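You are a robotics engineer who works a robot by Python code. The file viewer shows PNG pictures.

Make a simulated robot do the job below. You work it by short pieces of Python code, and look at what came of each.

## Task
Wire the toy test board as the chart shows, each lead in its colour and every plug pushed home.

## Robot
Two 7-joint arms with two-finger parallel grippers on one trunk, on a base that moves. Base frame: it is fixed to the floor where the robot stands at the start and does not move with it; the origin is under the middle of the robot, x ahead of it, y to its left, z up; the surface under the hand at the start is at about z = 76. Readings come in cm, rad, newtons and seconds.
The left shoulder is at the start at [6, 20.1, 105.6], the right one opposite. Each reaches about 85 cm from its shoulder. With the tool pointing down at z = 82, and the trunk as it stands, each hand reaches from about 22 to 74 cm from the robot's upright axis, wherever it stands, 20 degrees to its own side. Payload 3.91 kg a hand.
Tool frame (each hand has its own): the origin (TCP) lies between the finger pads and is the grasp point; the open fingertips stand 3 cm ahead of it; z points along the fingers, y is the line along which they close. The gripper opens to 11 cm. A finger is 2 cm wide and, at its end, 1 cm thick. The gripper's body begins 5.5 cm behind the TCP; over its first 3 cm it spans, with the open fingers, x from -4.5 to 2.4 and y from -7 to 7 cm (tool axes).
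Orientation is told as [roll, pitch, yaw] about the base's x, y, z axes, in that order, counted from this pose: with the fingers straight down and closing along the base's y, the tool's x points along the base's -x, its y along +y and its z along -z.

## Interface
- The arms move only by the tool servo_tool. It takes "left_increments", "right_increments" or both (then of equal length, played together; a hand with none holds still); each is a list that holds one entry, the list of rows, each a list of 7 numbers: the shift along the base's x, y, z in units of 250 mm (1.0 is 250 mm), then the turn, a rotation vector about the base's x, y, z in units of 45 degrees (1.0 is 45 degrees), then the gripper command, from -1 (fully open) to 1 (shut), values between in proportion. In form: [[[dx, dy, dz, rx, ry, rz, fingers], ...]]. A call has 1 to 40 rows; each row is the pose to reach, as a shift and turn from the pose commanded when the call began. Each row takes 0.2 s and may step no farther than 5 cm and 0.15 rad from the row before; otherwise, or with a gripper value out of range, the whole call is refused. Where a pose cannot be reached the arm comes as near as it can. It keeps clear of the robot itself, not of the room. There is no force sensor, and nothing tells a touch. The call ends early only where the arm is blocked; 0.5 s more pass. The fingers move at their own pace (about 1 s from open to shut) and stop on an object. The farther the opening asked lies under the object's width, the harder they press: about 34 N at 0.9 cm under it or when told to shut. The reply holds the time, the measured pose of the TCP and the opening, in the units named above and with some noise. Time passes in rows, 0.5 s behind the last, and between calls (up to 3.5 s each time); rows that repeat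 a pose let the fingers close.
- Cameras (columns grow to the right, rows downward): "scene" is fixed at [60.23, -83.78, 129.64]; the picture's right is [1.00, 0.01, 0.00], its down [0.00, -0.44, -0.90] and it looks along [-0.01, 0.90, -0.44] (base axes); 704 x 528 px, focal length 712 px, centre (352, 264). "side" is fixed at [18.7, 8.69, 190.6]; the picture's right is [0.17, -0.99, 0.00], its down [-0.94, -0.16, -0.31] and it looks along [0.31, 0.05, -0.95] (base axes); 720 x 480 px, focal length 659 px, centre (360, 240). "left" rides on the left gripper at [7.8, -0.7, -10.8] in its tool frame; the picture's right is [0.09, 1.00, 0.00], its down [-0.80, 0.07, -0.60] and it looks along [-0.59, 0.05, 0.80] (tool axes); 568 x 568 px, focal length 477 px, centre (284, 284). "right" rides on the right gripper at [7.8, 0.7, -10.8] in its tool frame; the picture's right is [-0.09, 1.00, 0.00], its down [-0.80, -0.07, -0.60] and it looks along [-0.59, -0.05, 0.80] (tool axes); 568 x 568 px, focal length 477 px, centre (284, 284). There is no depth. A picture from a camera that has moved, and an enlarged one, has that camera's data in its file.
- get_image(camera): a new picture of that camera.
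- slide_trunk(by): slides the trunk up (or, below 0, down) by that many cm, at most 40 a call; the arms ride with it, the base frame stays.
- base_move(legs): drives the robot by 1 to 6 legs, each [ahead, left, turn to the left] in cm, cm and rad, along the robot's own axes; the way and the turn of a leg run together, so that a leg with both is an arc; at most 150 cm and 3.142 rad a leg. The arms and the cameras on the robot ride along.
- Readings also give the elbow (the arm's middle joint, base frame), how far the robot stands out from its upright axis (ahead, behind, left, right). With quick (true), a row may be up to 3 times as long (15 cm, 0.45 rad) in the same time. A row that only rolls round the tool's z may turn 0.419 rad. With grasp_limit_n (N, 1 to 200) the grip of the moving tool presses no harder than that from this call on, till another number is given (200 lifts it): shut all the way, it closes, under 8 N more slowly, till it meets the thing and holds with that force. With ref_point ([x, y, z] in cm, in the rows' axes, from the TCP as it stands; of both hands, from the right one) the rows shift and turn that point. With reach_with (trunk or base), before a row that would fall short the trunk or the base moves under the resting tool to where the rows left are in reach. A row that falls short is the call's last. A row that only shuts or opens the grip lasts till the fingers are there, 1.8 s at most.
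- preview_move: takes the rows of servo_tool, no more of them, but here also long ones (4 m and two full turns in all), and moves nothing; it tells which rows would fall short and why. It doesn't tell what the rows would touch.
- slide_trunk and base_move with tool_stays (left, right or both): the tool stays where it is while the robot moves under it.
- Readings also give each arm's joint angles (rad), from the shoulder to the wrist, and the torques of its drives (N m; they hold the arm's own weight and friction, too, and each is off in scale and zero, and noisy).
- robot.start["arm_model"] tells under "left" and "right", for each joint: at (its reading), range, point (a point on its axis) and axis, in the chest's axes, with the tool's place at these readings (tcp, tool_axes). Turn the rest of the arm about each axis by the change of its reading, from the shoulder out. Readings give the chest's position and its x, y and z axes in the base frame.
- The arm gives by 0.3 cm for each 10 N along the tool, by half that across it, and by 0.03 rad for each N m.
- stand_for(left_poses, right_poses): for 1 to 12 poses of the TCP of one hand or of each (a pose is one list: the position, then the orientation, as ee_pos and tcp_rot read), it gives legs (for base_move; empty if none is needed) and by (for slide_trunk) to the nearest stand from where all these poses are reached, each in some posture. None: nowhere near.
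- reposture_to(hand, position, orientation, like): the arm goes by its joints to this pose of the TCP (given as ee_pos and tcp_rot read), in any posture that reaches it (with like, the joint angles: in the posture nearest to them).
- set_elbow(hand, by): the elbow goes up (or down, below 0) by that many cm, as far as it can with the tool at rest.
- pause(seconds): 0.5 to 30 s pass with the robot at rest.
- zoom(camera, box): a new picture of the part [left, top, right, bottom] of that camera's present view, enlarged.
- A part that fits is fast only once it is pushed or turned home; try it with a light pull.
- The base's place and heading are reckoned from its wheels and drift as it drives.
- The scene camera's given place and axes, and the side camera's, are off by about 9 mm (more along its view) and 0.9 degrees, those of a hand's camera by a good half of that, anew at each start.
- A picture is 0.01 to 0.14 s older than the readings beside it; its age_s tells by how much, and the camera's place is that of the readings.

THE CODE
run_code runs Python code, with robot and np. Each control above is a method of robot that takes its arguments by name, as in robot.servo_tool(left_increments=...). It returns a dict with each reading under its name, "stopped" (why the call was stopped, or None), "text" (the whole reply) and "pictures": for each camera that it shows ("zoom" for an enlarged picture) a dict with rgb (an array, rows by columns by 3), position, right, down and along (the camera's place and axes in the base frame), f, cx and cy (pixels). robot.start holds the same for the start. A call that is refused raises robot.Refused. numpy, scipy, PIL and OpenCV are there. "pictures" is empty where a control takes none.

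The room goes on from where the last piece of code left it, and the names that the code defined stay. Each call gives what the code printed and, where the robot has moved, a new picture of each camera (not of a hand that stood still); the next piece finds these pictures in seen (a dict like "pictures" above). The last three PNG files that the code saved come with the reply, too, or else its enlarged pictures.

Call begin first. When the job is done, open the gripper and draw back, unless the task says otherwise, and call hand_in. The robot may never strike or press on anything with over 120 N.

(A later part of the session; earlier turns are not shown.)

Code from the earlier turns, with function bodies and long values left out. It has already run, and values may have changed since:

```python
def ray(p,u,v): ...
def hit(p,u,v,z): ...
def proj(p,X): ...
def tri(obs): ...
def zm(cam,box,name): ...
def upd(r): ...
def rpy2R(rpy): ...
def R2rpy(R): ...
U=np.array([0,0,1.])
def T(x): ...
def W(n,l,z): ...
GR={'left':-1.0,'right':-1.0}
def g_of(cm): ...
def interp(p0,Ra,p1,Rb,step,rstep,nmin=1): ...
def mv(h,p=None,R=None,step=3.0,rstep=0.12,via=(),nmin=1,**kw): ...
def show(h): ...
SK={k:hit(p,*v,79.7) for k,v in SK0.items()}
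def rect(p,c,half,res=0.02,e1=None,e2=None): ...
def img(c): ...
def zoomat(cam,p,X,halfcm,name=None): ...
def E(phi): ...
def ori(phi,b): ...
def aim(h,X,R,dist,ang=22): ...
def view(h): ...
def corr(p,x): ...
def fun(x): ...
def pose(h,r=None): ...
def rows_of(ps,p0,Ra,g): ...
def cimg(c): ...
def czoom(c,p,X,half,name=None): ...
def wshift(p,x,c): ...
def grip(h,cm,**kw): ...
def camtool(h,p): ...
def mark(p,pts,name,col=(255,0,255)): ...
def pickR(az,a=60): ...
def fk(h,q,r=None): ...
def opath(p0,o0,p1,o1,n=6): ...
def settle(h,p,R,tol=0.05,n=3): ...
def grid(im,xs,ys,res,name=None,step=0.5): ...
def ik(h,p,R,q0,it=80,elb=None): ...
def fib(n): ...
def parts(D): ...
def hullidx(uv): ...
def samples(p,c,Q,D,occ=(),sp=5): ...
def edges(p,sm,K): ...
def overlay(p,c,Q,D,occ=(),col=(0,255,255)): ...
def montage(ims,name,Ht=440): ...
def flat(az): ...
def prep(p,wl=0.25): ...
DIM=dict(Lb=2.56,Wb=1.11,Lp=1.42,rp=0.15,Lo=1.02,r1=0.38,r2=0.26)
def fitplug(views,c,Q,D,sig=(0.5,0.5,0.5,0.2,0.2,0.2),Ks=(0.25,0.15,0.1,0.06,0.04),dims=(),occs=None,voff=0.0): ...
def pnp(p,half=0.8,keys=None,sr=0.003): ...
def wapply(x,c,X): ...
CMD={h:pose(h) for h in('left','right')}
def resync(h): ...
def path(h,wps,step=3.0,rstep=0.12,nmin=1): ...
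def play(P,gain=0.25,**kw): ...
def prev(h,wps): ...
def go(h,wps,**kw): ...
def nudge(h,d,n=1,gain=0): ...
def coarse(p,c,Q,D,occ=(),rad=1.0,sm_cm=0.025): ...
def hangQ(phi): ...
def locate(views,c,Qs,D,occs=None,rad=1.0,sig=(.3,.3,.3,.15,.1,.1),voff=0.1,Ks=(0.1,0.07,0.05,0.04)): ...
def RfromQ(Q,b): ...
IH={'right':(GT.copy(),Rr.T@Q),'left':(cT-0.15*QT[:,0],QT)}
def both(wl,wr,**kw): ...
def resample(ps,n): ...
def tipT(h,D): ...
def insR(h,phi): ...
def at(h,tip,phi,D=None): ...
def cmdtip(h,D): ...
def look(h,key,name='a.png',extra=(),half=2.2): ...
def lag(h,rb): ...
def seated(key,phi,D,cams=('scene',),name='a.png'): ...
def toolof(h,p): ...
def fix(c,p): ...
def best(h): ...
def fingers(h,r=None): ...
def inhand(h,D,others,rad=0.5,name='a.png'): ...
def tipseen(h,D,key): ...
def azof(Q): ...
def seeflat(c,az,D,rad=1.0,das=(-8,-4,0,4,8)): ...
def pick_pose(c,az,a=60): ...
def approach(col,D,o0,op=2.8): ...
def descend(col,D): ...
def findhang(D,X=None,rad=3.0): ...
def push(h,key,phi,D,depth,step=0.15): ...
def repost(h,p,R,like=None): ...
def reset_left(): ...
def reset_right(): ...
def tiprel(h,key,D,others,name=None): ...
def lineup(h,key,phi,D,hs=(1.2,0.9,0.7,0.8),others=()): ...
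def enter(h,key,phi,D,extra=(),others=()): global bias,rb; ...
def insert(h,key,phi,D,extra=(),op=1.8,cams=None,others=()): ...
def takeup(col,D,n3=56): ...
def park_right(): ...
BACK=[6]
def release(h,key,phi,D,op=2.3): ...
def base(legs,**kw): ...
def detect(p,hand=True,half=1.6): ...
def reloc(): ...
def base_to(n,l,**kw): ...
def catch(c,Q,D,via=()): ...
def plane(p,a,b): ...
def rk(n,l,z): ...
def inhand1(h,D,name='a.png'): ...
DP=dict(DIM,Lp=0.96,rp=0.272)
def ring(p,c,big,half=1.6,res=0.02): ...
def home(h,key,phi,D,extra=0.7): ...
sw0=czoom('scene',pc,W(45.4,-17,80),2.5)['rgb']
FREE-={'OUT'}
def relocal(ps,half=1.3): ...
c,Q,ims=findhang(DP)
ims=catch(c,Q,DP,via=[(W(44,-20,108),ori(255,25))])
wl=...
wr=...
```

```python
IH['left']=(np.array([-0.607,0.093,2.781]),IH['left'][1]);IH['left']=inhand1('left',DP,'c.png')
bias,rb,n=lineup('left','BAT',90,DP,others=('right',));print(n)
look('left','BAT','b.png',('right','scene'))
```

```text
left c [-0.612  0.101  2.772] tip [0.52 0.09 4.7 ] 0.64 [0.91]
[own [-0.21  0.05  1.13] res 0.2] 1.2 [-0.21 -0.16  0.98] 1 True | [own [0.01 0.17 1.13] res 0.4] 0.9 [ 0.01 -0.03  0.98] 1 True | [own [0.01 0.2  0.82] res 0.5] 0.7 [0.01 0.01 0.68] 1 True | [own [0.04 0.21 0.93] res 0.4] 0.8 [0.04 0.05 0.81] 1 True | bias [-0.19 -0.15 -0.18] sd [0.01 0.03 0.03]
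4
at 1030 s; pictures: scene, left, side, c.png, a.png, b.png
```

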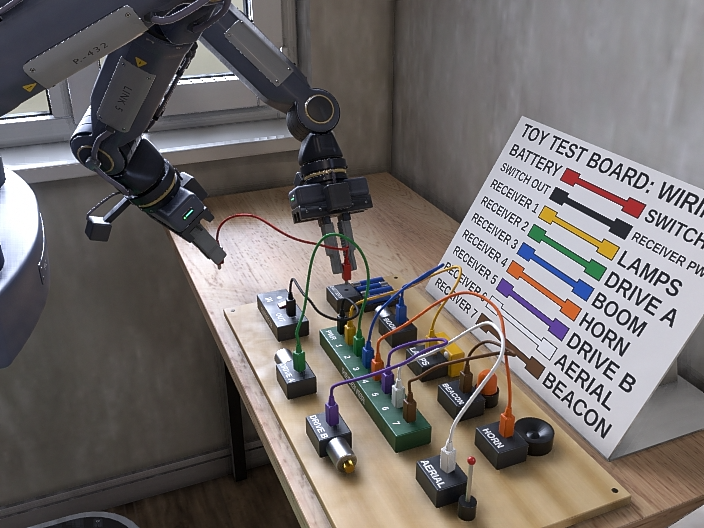

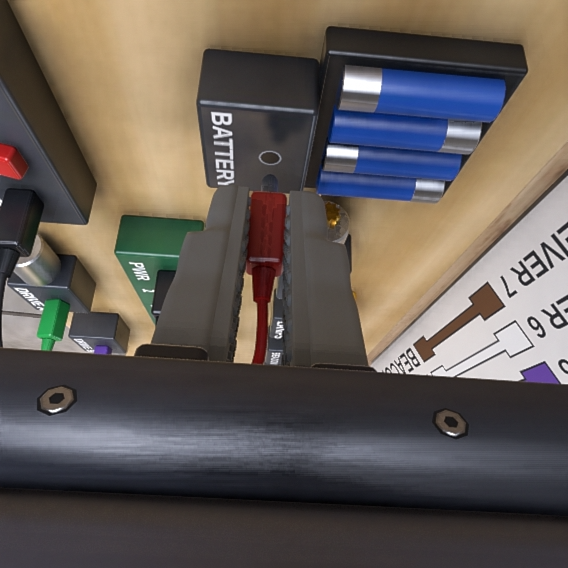

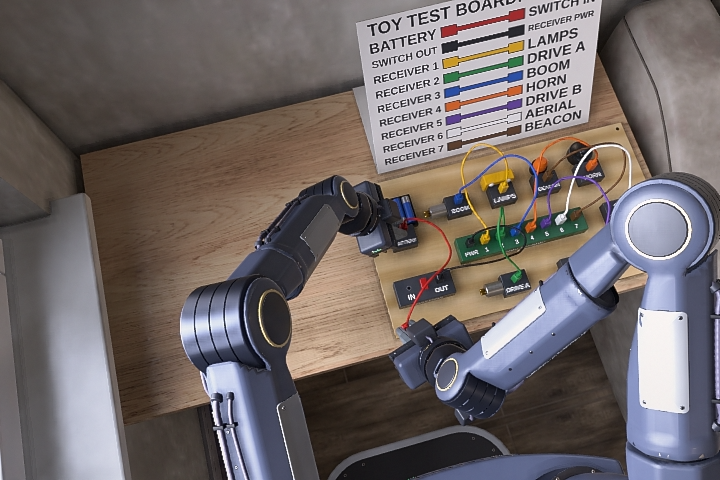

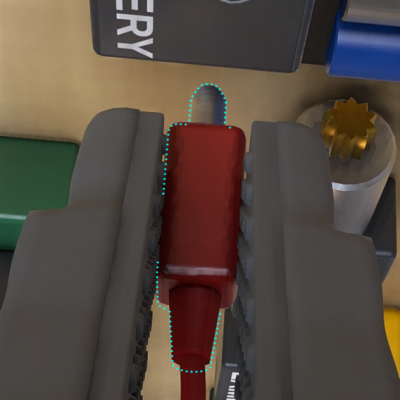

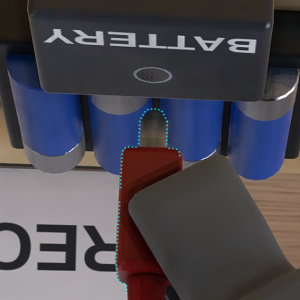

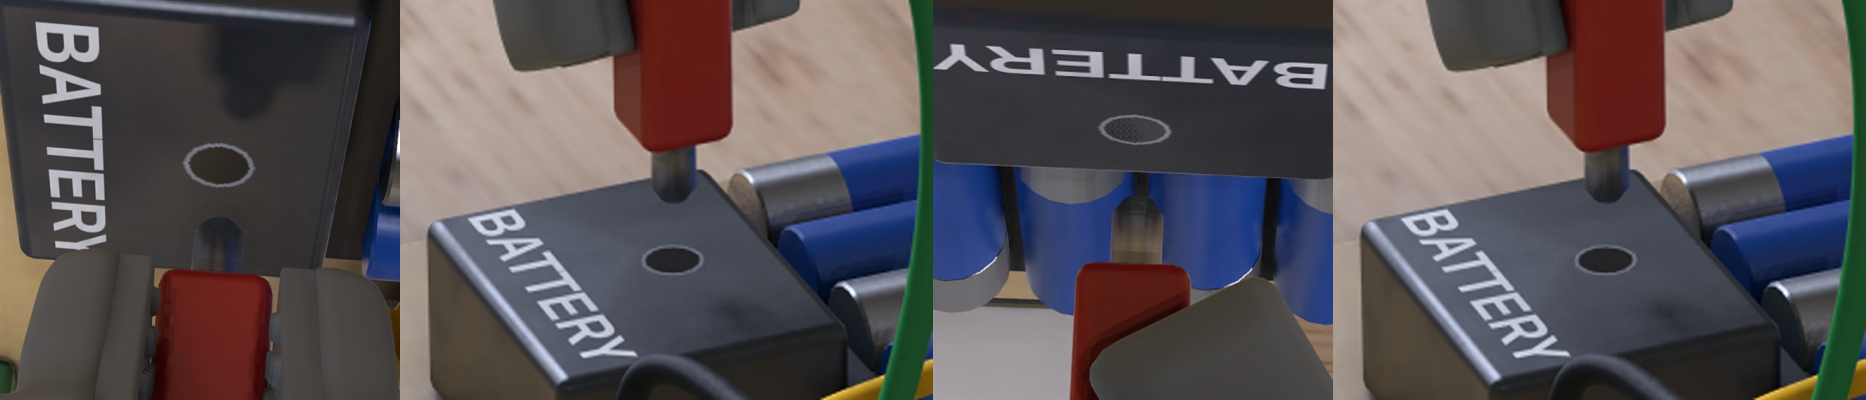

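```python
push('left','BAT',90,DP,0.3,0.1)
s=push('left','BAT',90,DP,0.55,0.1);look('left','BAT','b.png',('right',))
```

```text
depth 0.30 lag [-0.07 -0.08  0.01] seen [ 0.15  0.12 -0.1 ] 0
depth 0.55 lag [-0.01 -0.07  0.05] seen [ 0.18  0.11 -0.34] 0
at 1033 s; pictures: scene, left, side, b.png
```

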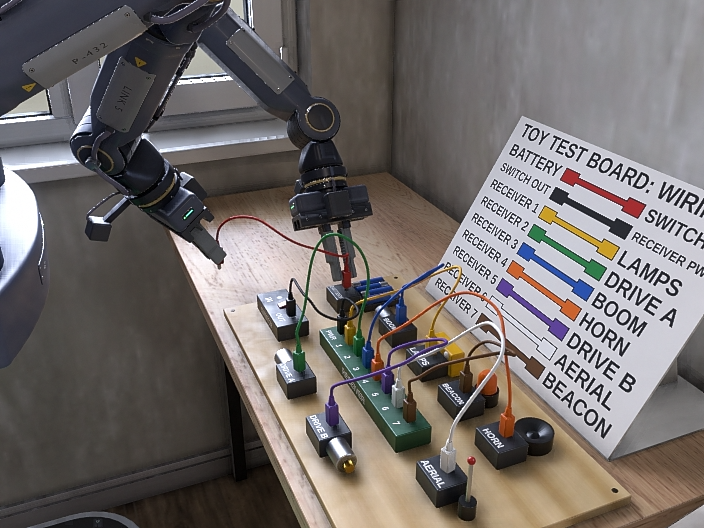

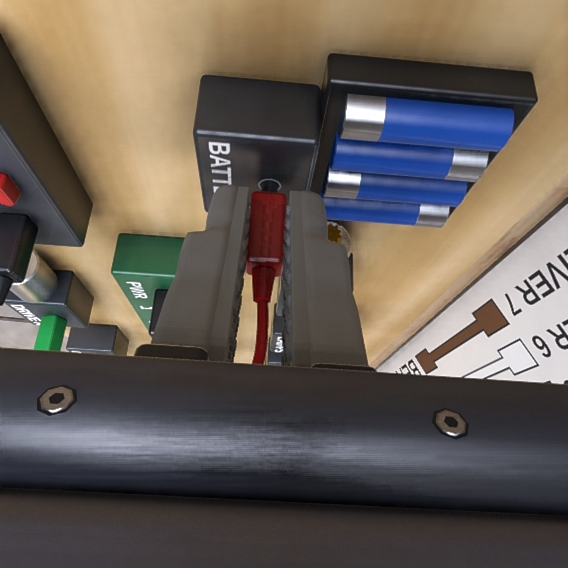

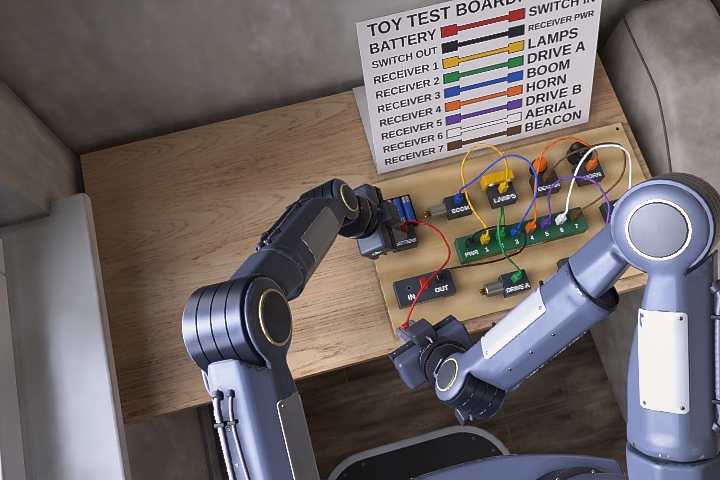

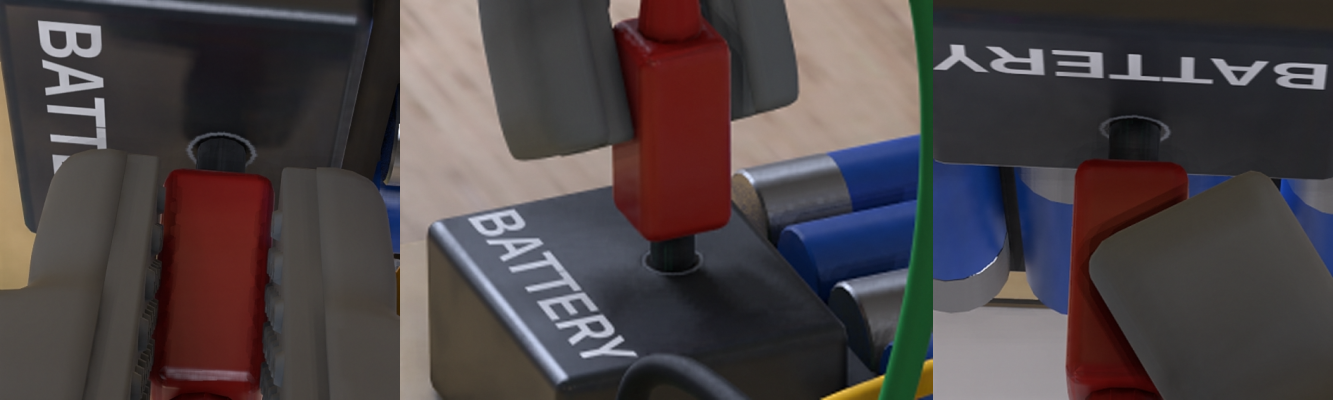

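```python
dep=home('left','BAT',90,DP);print(dep)
if dep>DP['Lp']-0.2:
    release('left','BAT',90,DP,1.8);seated('BAT',90,DP,('scene','left','right'),'c.png');FREE-={'BAT'}
else:
    mv('left',*at('left',SK['BAT']-(dep+0.2)*U-bias,90,DP),step=0.3,gain=0);look('left','BAT','c.png',('right',))
```

```text
depth 1.06 lag [-0.1  -0.03  0.13] seen [ 0.15  0.11 -0.83] 0
depth 1.36 lag [-0.02  0.01  0.38] seen [ 0.12  0.08 -0.71] 0
depth 1.66 lag [-0.01  0.03  0.67] seen [ 0.12  0.07 -0.71] 0
0.9899999999999999
BAT height above seat -0.03 [0.93]
BAT height above seat 0.10 [0.31]
BAT height above seat -0.04 [0.91]
at 1039 s; pictures: scene, left, side, c.png
```

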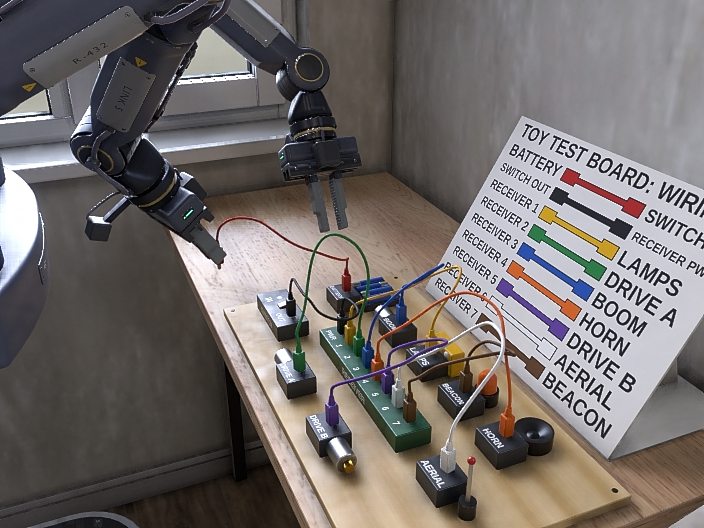

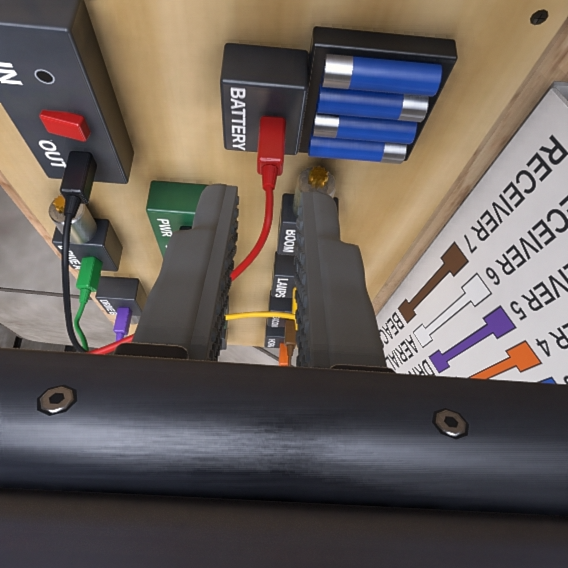

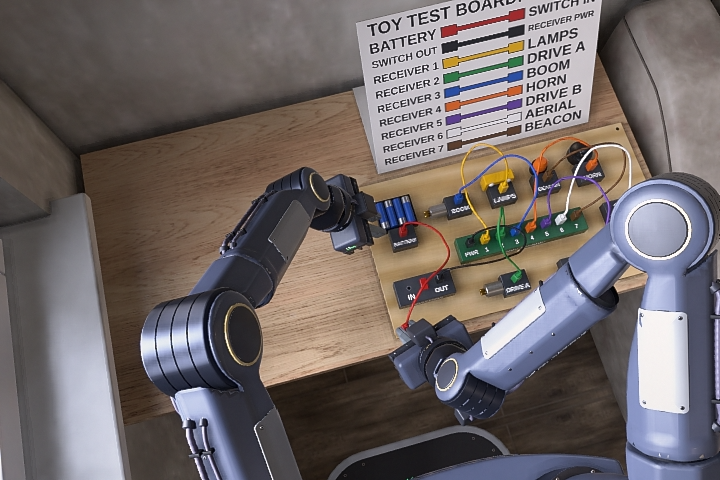

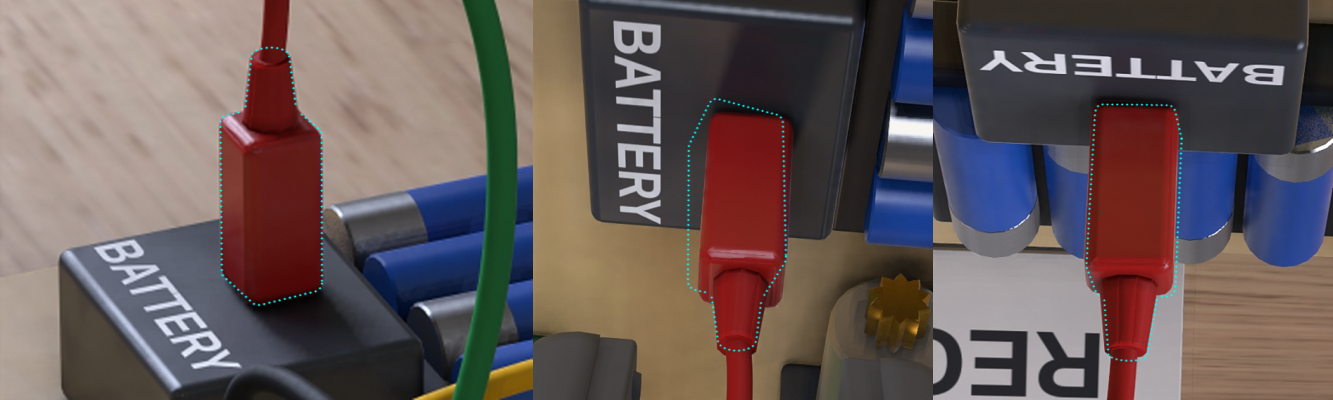

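```python
p,R=CMD['left']
go('left',[(p+6*E(90)+1*U,R)],step=1.5)
GR['left']=g_of(6);go('left',[(W(47,1,92),ori(85,25))],step=2);show('left')
go('right',[at('right',W(42,-13,84),188,DP),at('right',SK['IN']+2.5*U,180,DP)],step=1.0,rstep=0.08);show('right')
IH['right']=inhand1('right',DP,'c.png')
tmp=inhand('right',DP,['left','scene'])
```

```text
left T [46.94  1.05 92.01] z [-0.03 -0.43 -0.9 ] x [ 0.08  0.9  -0.43] open 5.98 q [0.033, 0.829, 0.038, 1.686, 0.099, 0.661, -1.735] elb [ 28.93  18.88 134.18]
right T [ 43.61 -14.3   86.72] z [ 0.54  0.   -0.84] x [-0.84 -0.01 -0.54] open 1.1 q [0.021, 1.11, 0.466, 2.072, 0.958, -0.967, -0.99] elb [ 34.35 -35.85 126.43]
right c [-0.31   0.026  3.169] tip [0.91 0.03 5.05] 0.67 [0.85]
left 1 [-0.05  0.08 -0.11]
right pnp 1 [0. 0. 0.] c [-0.289  0.004  2.968] axis [0.537 0.008 0.844] b 32.5 tip [0.91 0.02 4.86] ([0.67, 0.64, 0.66], [0.87, 0.66, 0.91], [array([-1.5,  6.7]), array([-3.9, -5.2]), array([1.5, 0.9])])
at 1045 s; pictures: scene, right, left, side, c.png, a.png
```

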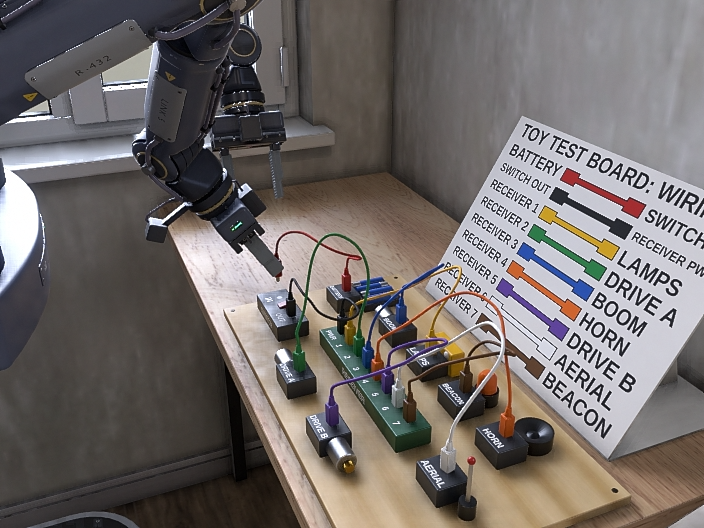

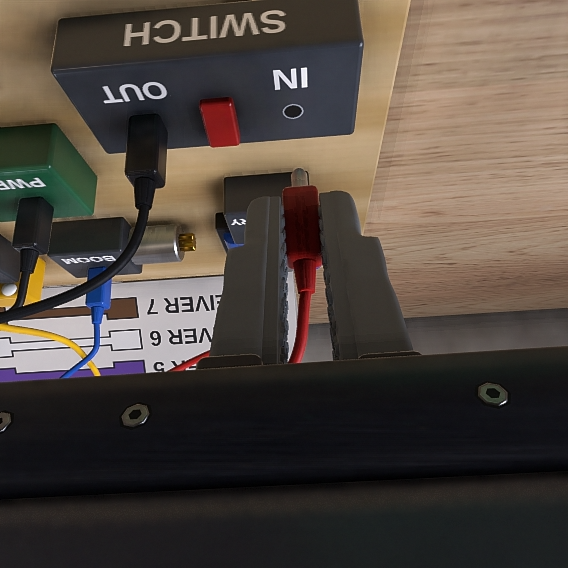

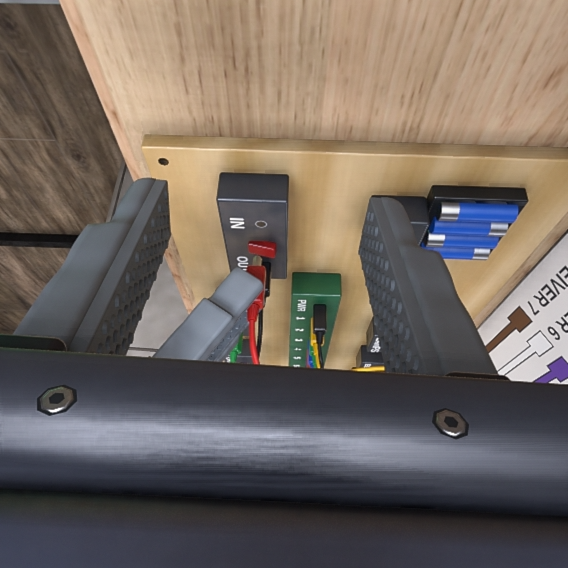

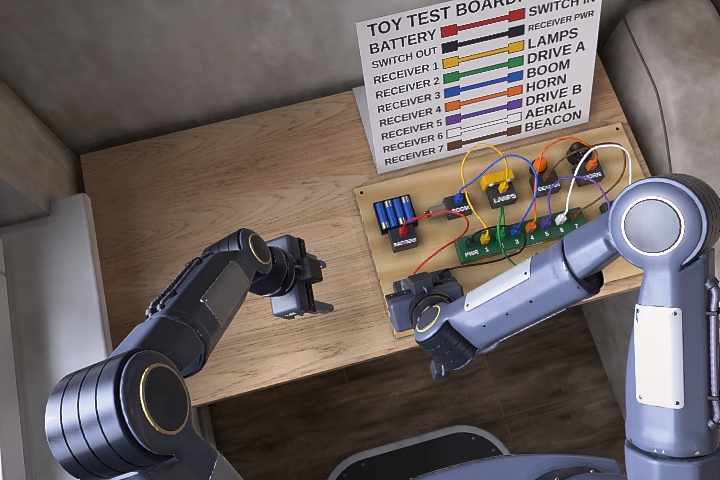

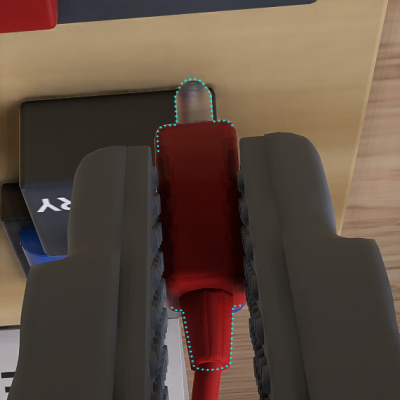

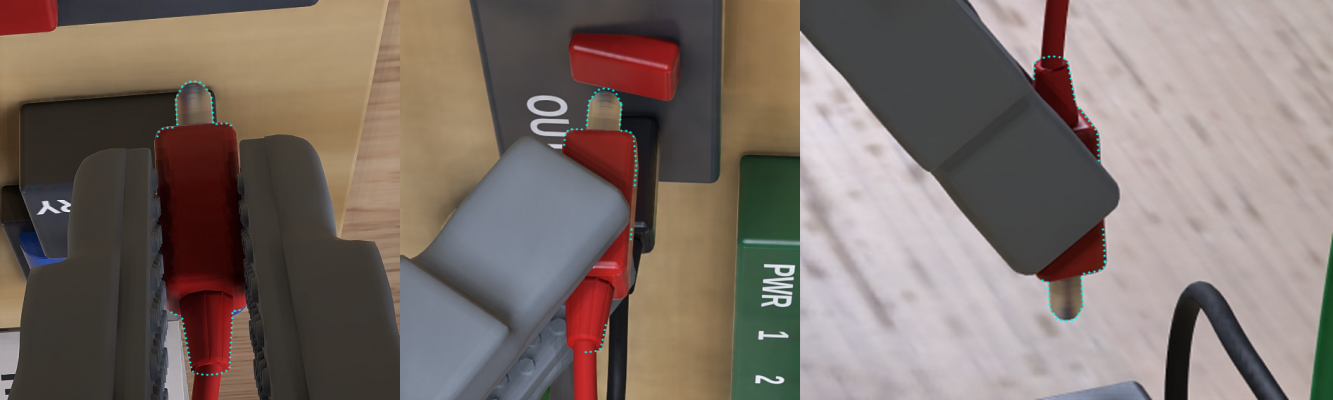

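```python
bias,rb,n=lineup('right','IN',180,DP,others=('left','scene'));print(n)
look('right','IN','b.png',('left',))
p,R=at('right',SK['IN']-1.66*U-bias,180,DP)
print(prev('right',[(p,R),(p+1.5*U+1.3*E(180),R),(p+7*U+BACK[0]*E(180),R)])['text'])
```

```text
[own [ 0.04 -0.09  1.21] res 2.1] 1.2 [-0.07 -0.08  1.3 ] 1 True | [own [ 0.07 -0.01  0.76] res 2.0] 0.9 [-0.05 -0.    0.85] 1 True | [own [0.13 0.02 0.63] res 1.8] 0.7 [0.05 0.03 0.69] 1 True | [own [0.08 0.06 0.69] res 2.7] 0.8 [-0.06  0.07  0.8 ] 1 True | bias [-0.1  -0.05  0.07] sd [0.04 0.03 0.02]
4
every row is in reach
at 1047 s; pictures: scene, right, side, a.png, b.png
```

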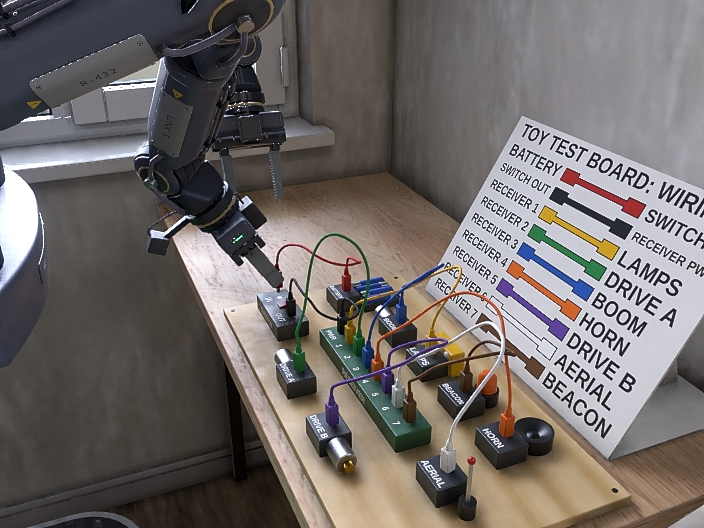

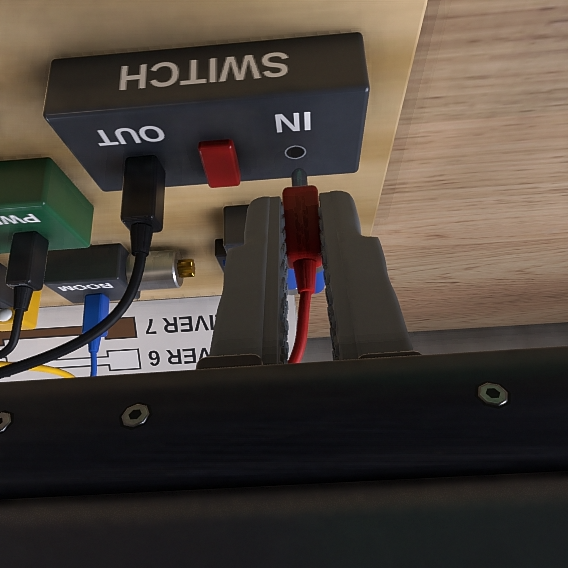

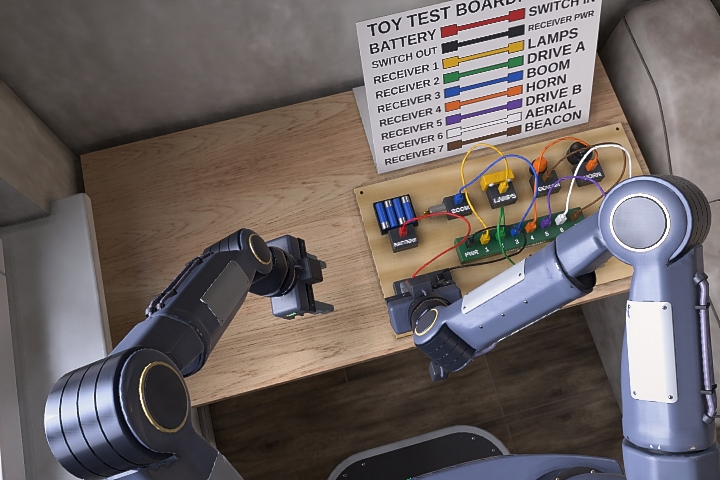

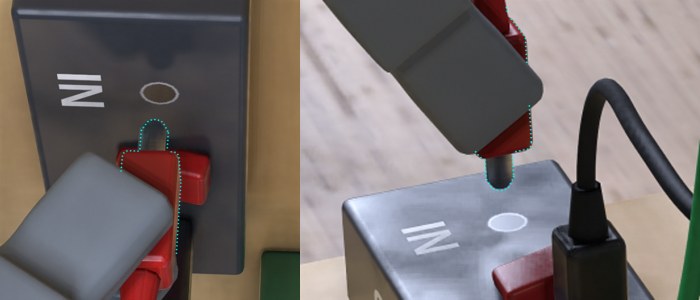

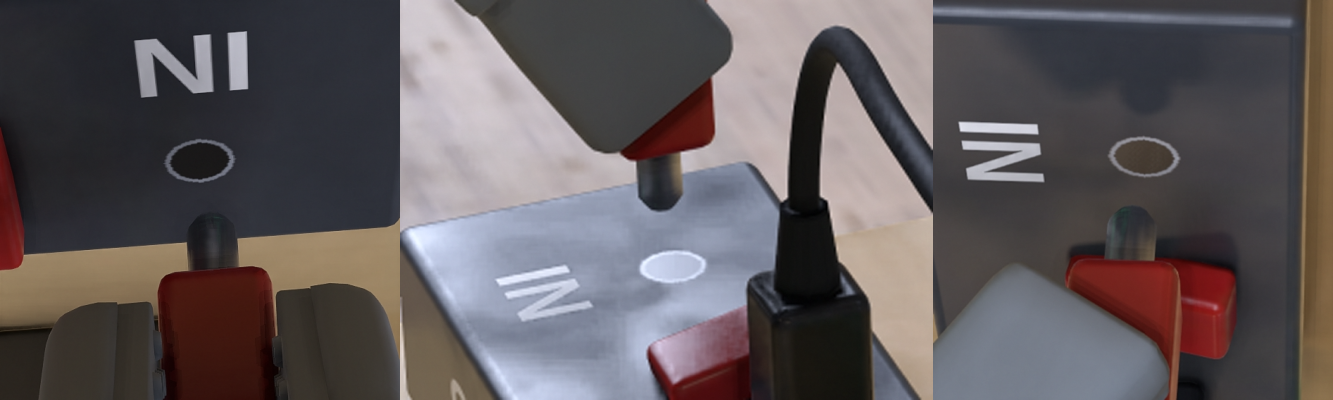

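```python
mv('right',*at('right',SK['IN']+0.3*U-bias,180,DP),step=0.2,gain=0)
b2,res=tiprel('right','IN',DP,('left','scene'),'a.png');print(T(b2-SK['IN']) if b2 is not None else None,res)
if b2 is not None and res<5:
    e=b2-SK['IN']-0.3*U;e[2]=0
    if np.linalg.norm(e)<0.2: bias=bias+0.6*e
push('right','IN',180,DP,0.0,0.1);look('right','IN','c.png',('left',))
push('right','IN',180,DP,0.3,0.1)
s=push('right','IN',180,DP,0.55,0.1);look('right','IN','b.png',('left',))
```

```text
left no ring 0.66
[-0.04  0.11  0.31] 0.1
depth 0.00 lag [-0.03  0.17  0.21] seen [ 0.14  0.02 -0.03] 0
depth 0.30 lag [-0.06 -0.    0.19] seen [ 0.14 -0.   -0.33] 0
depth 0.55 lag [0.03 0.08 0.29] seen [ 0.28  0.05 -0.33] 0
at 1051 s; pictures: scene, right, side, a.png, c.png, b.png
```

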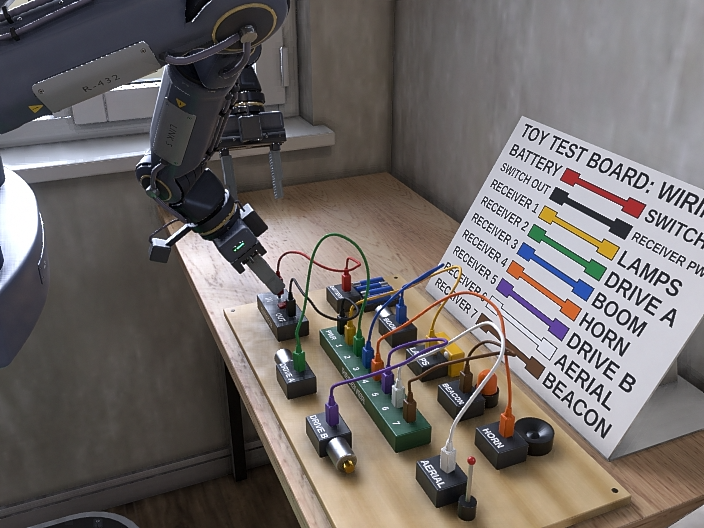

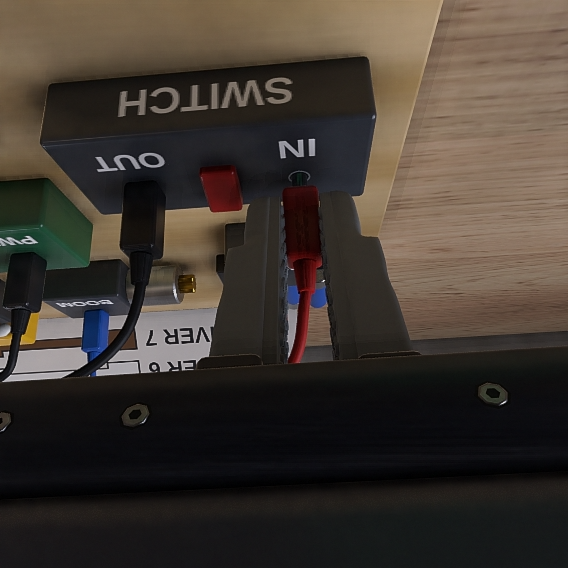

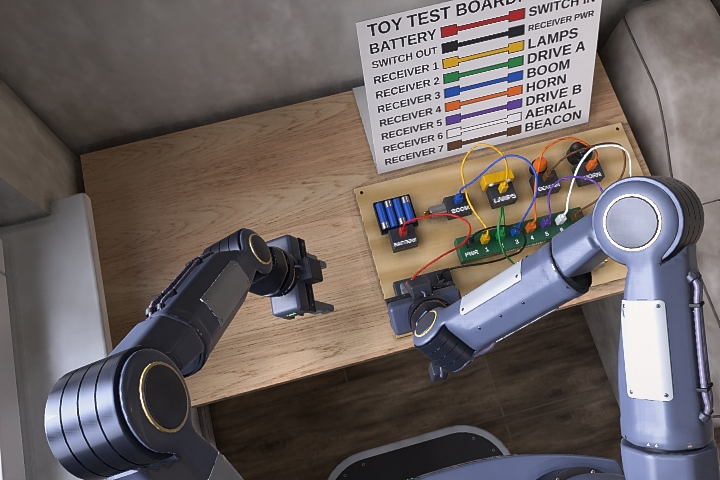

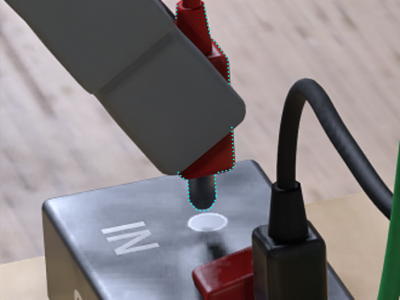

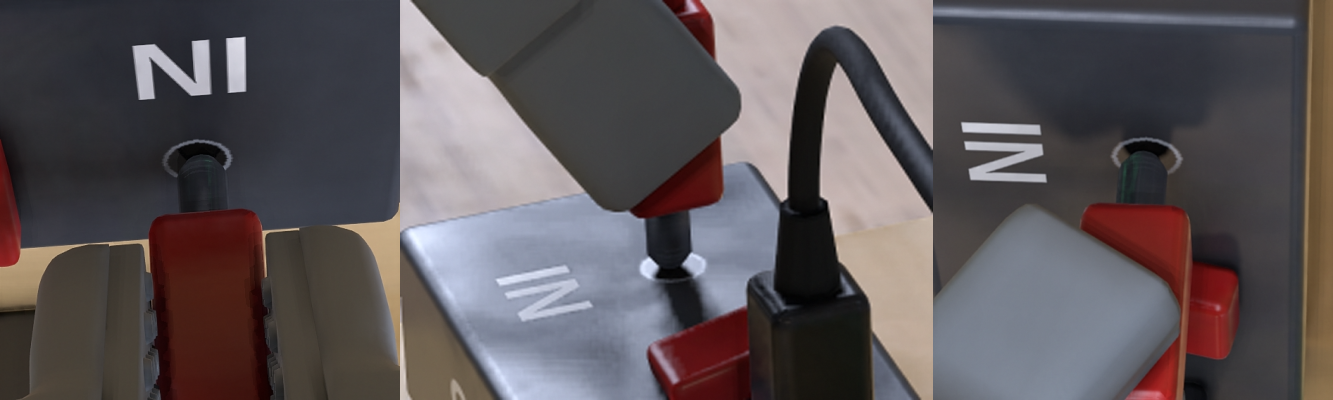

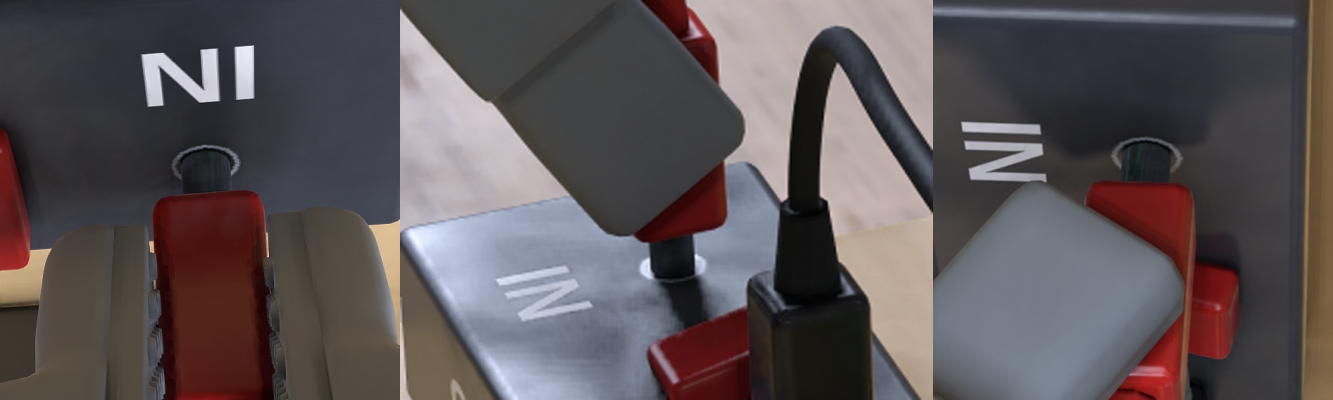

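```python
dep=home('right','IN',180,DP);print(dep)
mv('right',*at('right',SK['IN']-(max(dep,0.7)+0.2)*U-bias,180,DP),step=0.3,gain=0);look('right','IN','c.png',('left',))
```

```text
depth 1.06 lag [-0.08  0.04  0.36] seen [ 0.17  0.02 -0.77] 0
depth 1.36 lag [-0.15  0.05  0.43] seen [ 0.12  0.02 -0.99] 0
depth 1.66 lag [-0.17  0.06  0.72] seen [ 0.12  0.02 -0.99] 0
0.94
at 1054 s; pictures: scene, right, side, c.png
```

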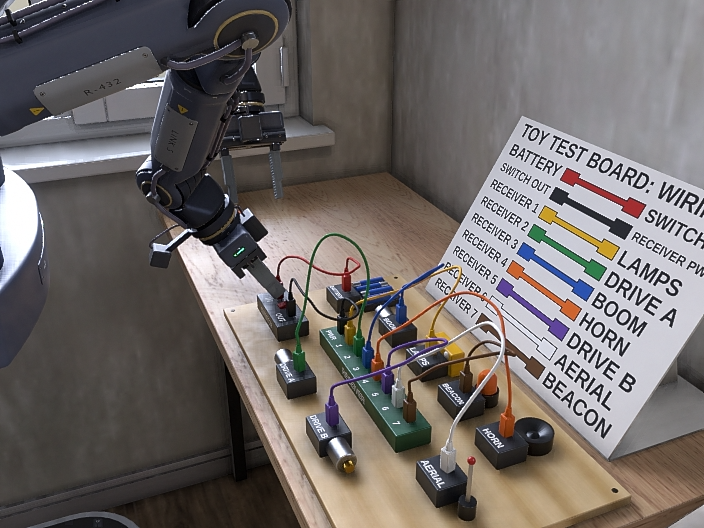

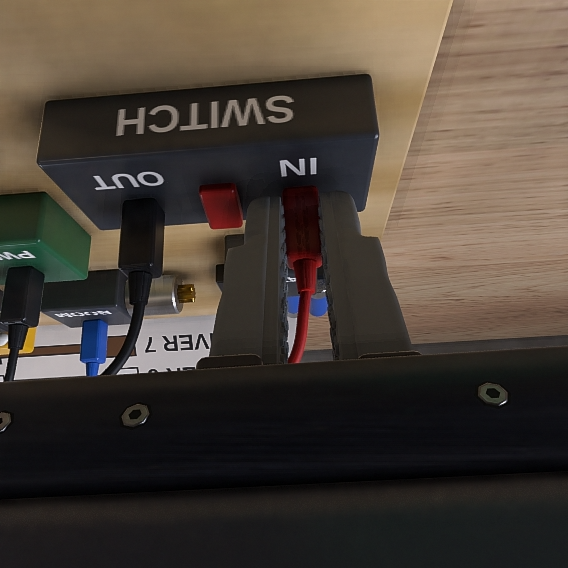

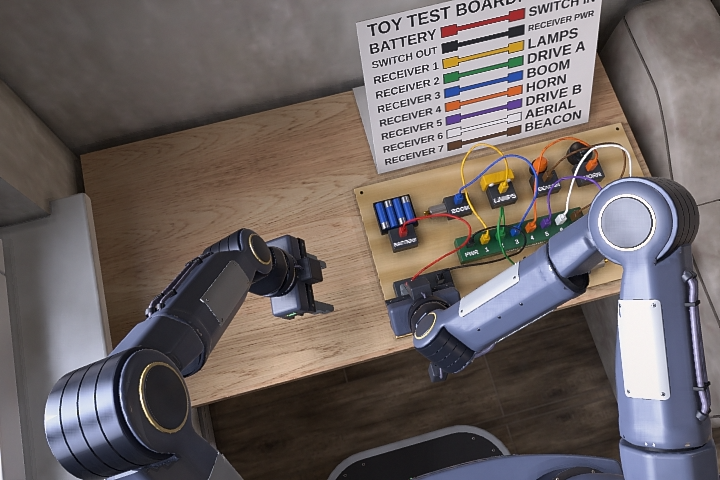

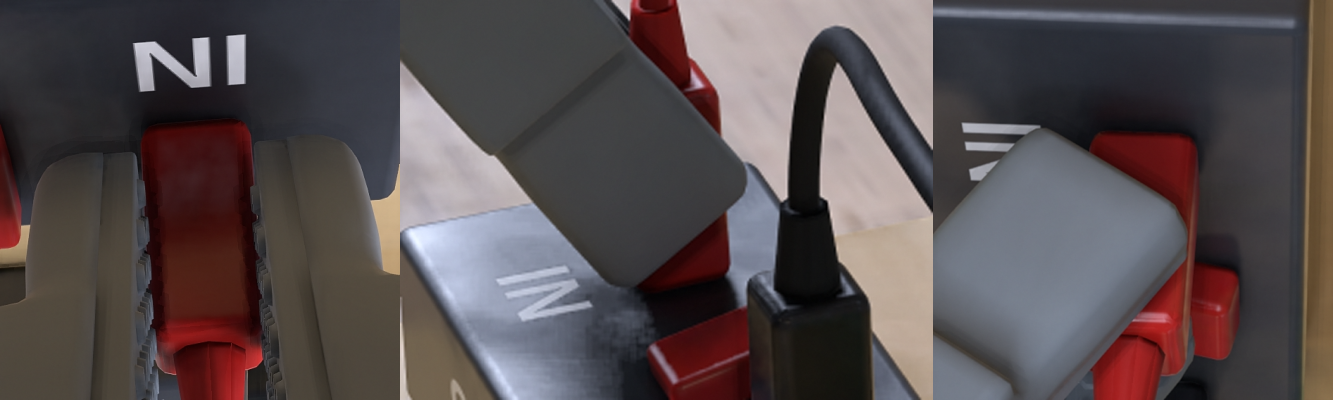

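```python
release('right','IN',180,DP,1.6)
seated('IN',180,DP,('scene','left','right'),'c.png');FREE-={'IN'}
show('right')
```

```text
IN height above seat -0.03 [0.96]
IN height above seat 0.17 [0.75]
IN height above seat -0.03 [0.78]
right T [ 39.61 -14.28  90.25] z [ 0.55 -0.01 -0.84] x [-0.84  0.   -0.55] open 1.6 q [-0.009, 1.018, 0.532, 2.217, 1.028, -1.04, -0.927] elb [ 33.12 -36.13 129.66]
at 1057 s; pictures: scene, right, side, c.png
```

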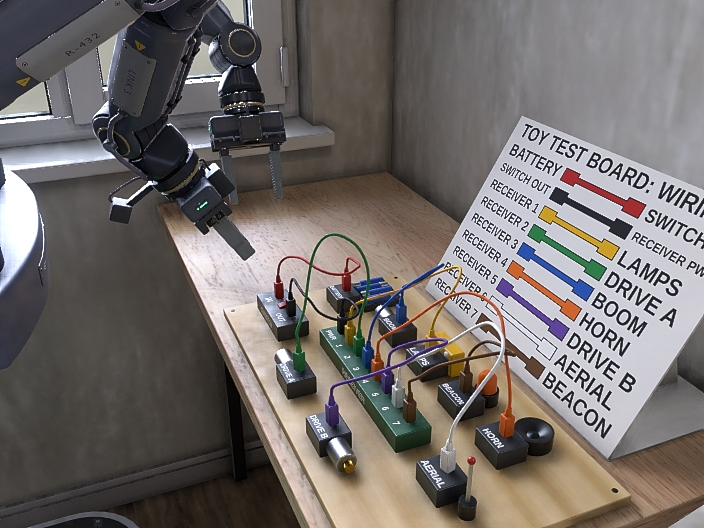

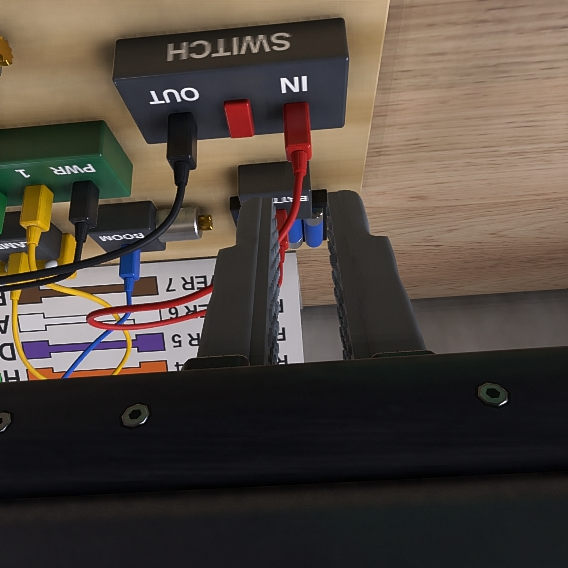

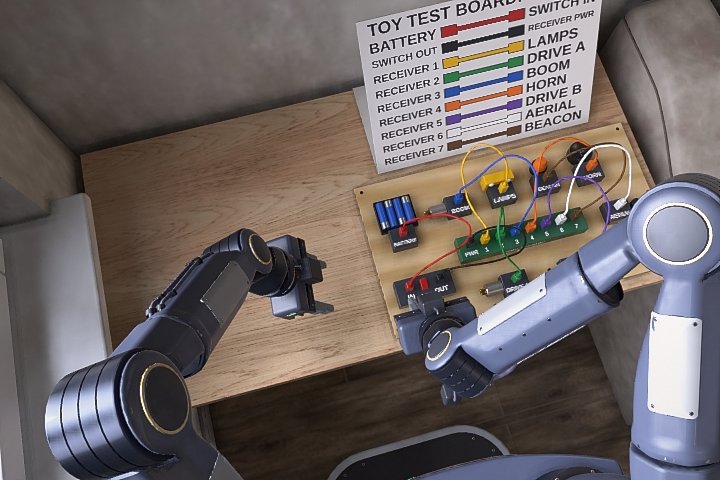

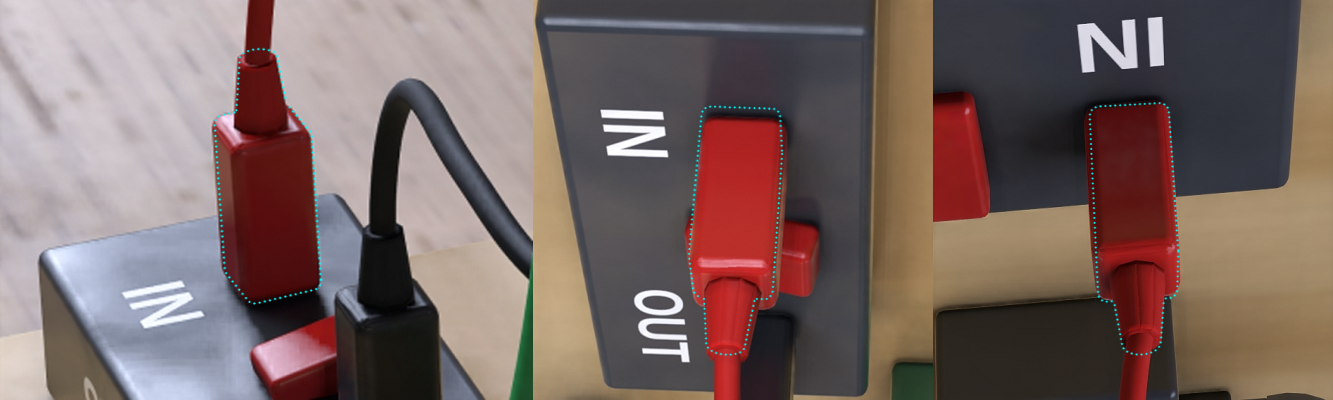

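```python
go('left',[(W(46,8,100),ori(90,18)),(W(42,12,106),ori(120,10))],step=2.5)
go('right',[(W(37,-15,97),ori(182,26)),(W(36,-20,104),ori(190,18)),(W(37,-36,109),ori(195,15))],step=2.0);show('right');show('left')
upd(robot.pause(seconds=3))
LE={'BAT':90,'IN':180,'OUT':180,'PWR':90,'R1':180,'R2':180,'R3':180,'R4':180,'R5':180,'R6':180,'R7':90,'BOOM':90,'LAMPS':182,'BEACON':270,'HORN':270,'AERIAL':195,'DA':200,'DB':185}
from PIL import Image,ImageDraw
tiles=[]
for k,ph in LE.items():
    D=DP if k in('BAT','IN','OUT','PWR') else DIM
    prep.__defaults__=(0.8,) if k in('OUT','PWR','R6','AERIAL') else (0.25,)
    im=seated(k,ph,D,('scene',),None)[0]
    im=im if isinstance(im,Image.Image) else Image.fromarray(np.asarray(im).astype('uint8'))
    im=im.resize((440,330));ImageDraw.Draw(im).text((5,5),k,fill=(255,255,0));tiles.append(im)
for j,name in enumerate(('a.png','b.png')):
    M=Image.new('RGB',(1320,990))
    for i,im in enumerate(tiles[9*j:9*j+9]): M.paste(im,(440*(i%3),330*(i//3)))
    M.save(name)
pc=cimg('scene');sw1=czoom('scene',pc,W(45.4,-17,80),2.5)
print(type(sw0))
montage([sw0['rgb'] if isinstance(sw0,dict) else sw0,sw1['rgb']],'c.png',450)
```

```text
right T [ 37.   -35.77 109.05] z [ 0.25  0.07 -0.97] x [-0.93 -0.25 -0.26] open 1.6 q [1.428, 0.206, 1.508, 2.094, 2.487, -0.88, -3.009] elb [  4.76 -47.92 141.84]
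left T [ 42.    11.93 105.94] z [ 0.09 -0.15 -0.99] x [-0.49  0.85 -0.17] open 5.98 q [-0.237, 0.323, -0.283, 1.876, -0.143, 0.864, -1.002] elb [ 14.33  18.74 144.15]
BAT height above seat -0.03 [0.86]
IN height above seat -0.03 [0.95]
OUT height above seat -0.00 [0.92]
PWR height above seat 0.01 [0.74]
R1 height above seat 0.00 [0.74]
R2 height above seat -0.02 [0.68]
R3 height above seat -0.03 [0.7]
R4 height above seat -0.02 [0.65]
R5 height above seat -0.01 [0.6]
R6 height above seat 0.00 [0.63]
R7 height above seat -0.00 [0.77]
BOOM height above seat 0.03 [0.77]
LAMPS height above seat -0.01 [0.66]
BEACON height above seat -0.01 [0.83]
HORN height above seat -0.03 [0.84]
AERIAL height above seat 0.00 [0.67]
DA height above seat -0.02 [0.97]
DB height above seat -0.03 [0.89]
<class 'numpy.ndarray'>
at 1067 s; pictures: scene, right, left, side, a.png, b.png, c.png
```

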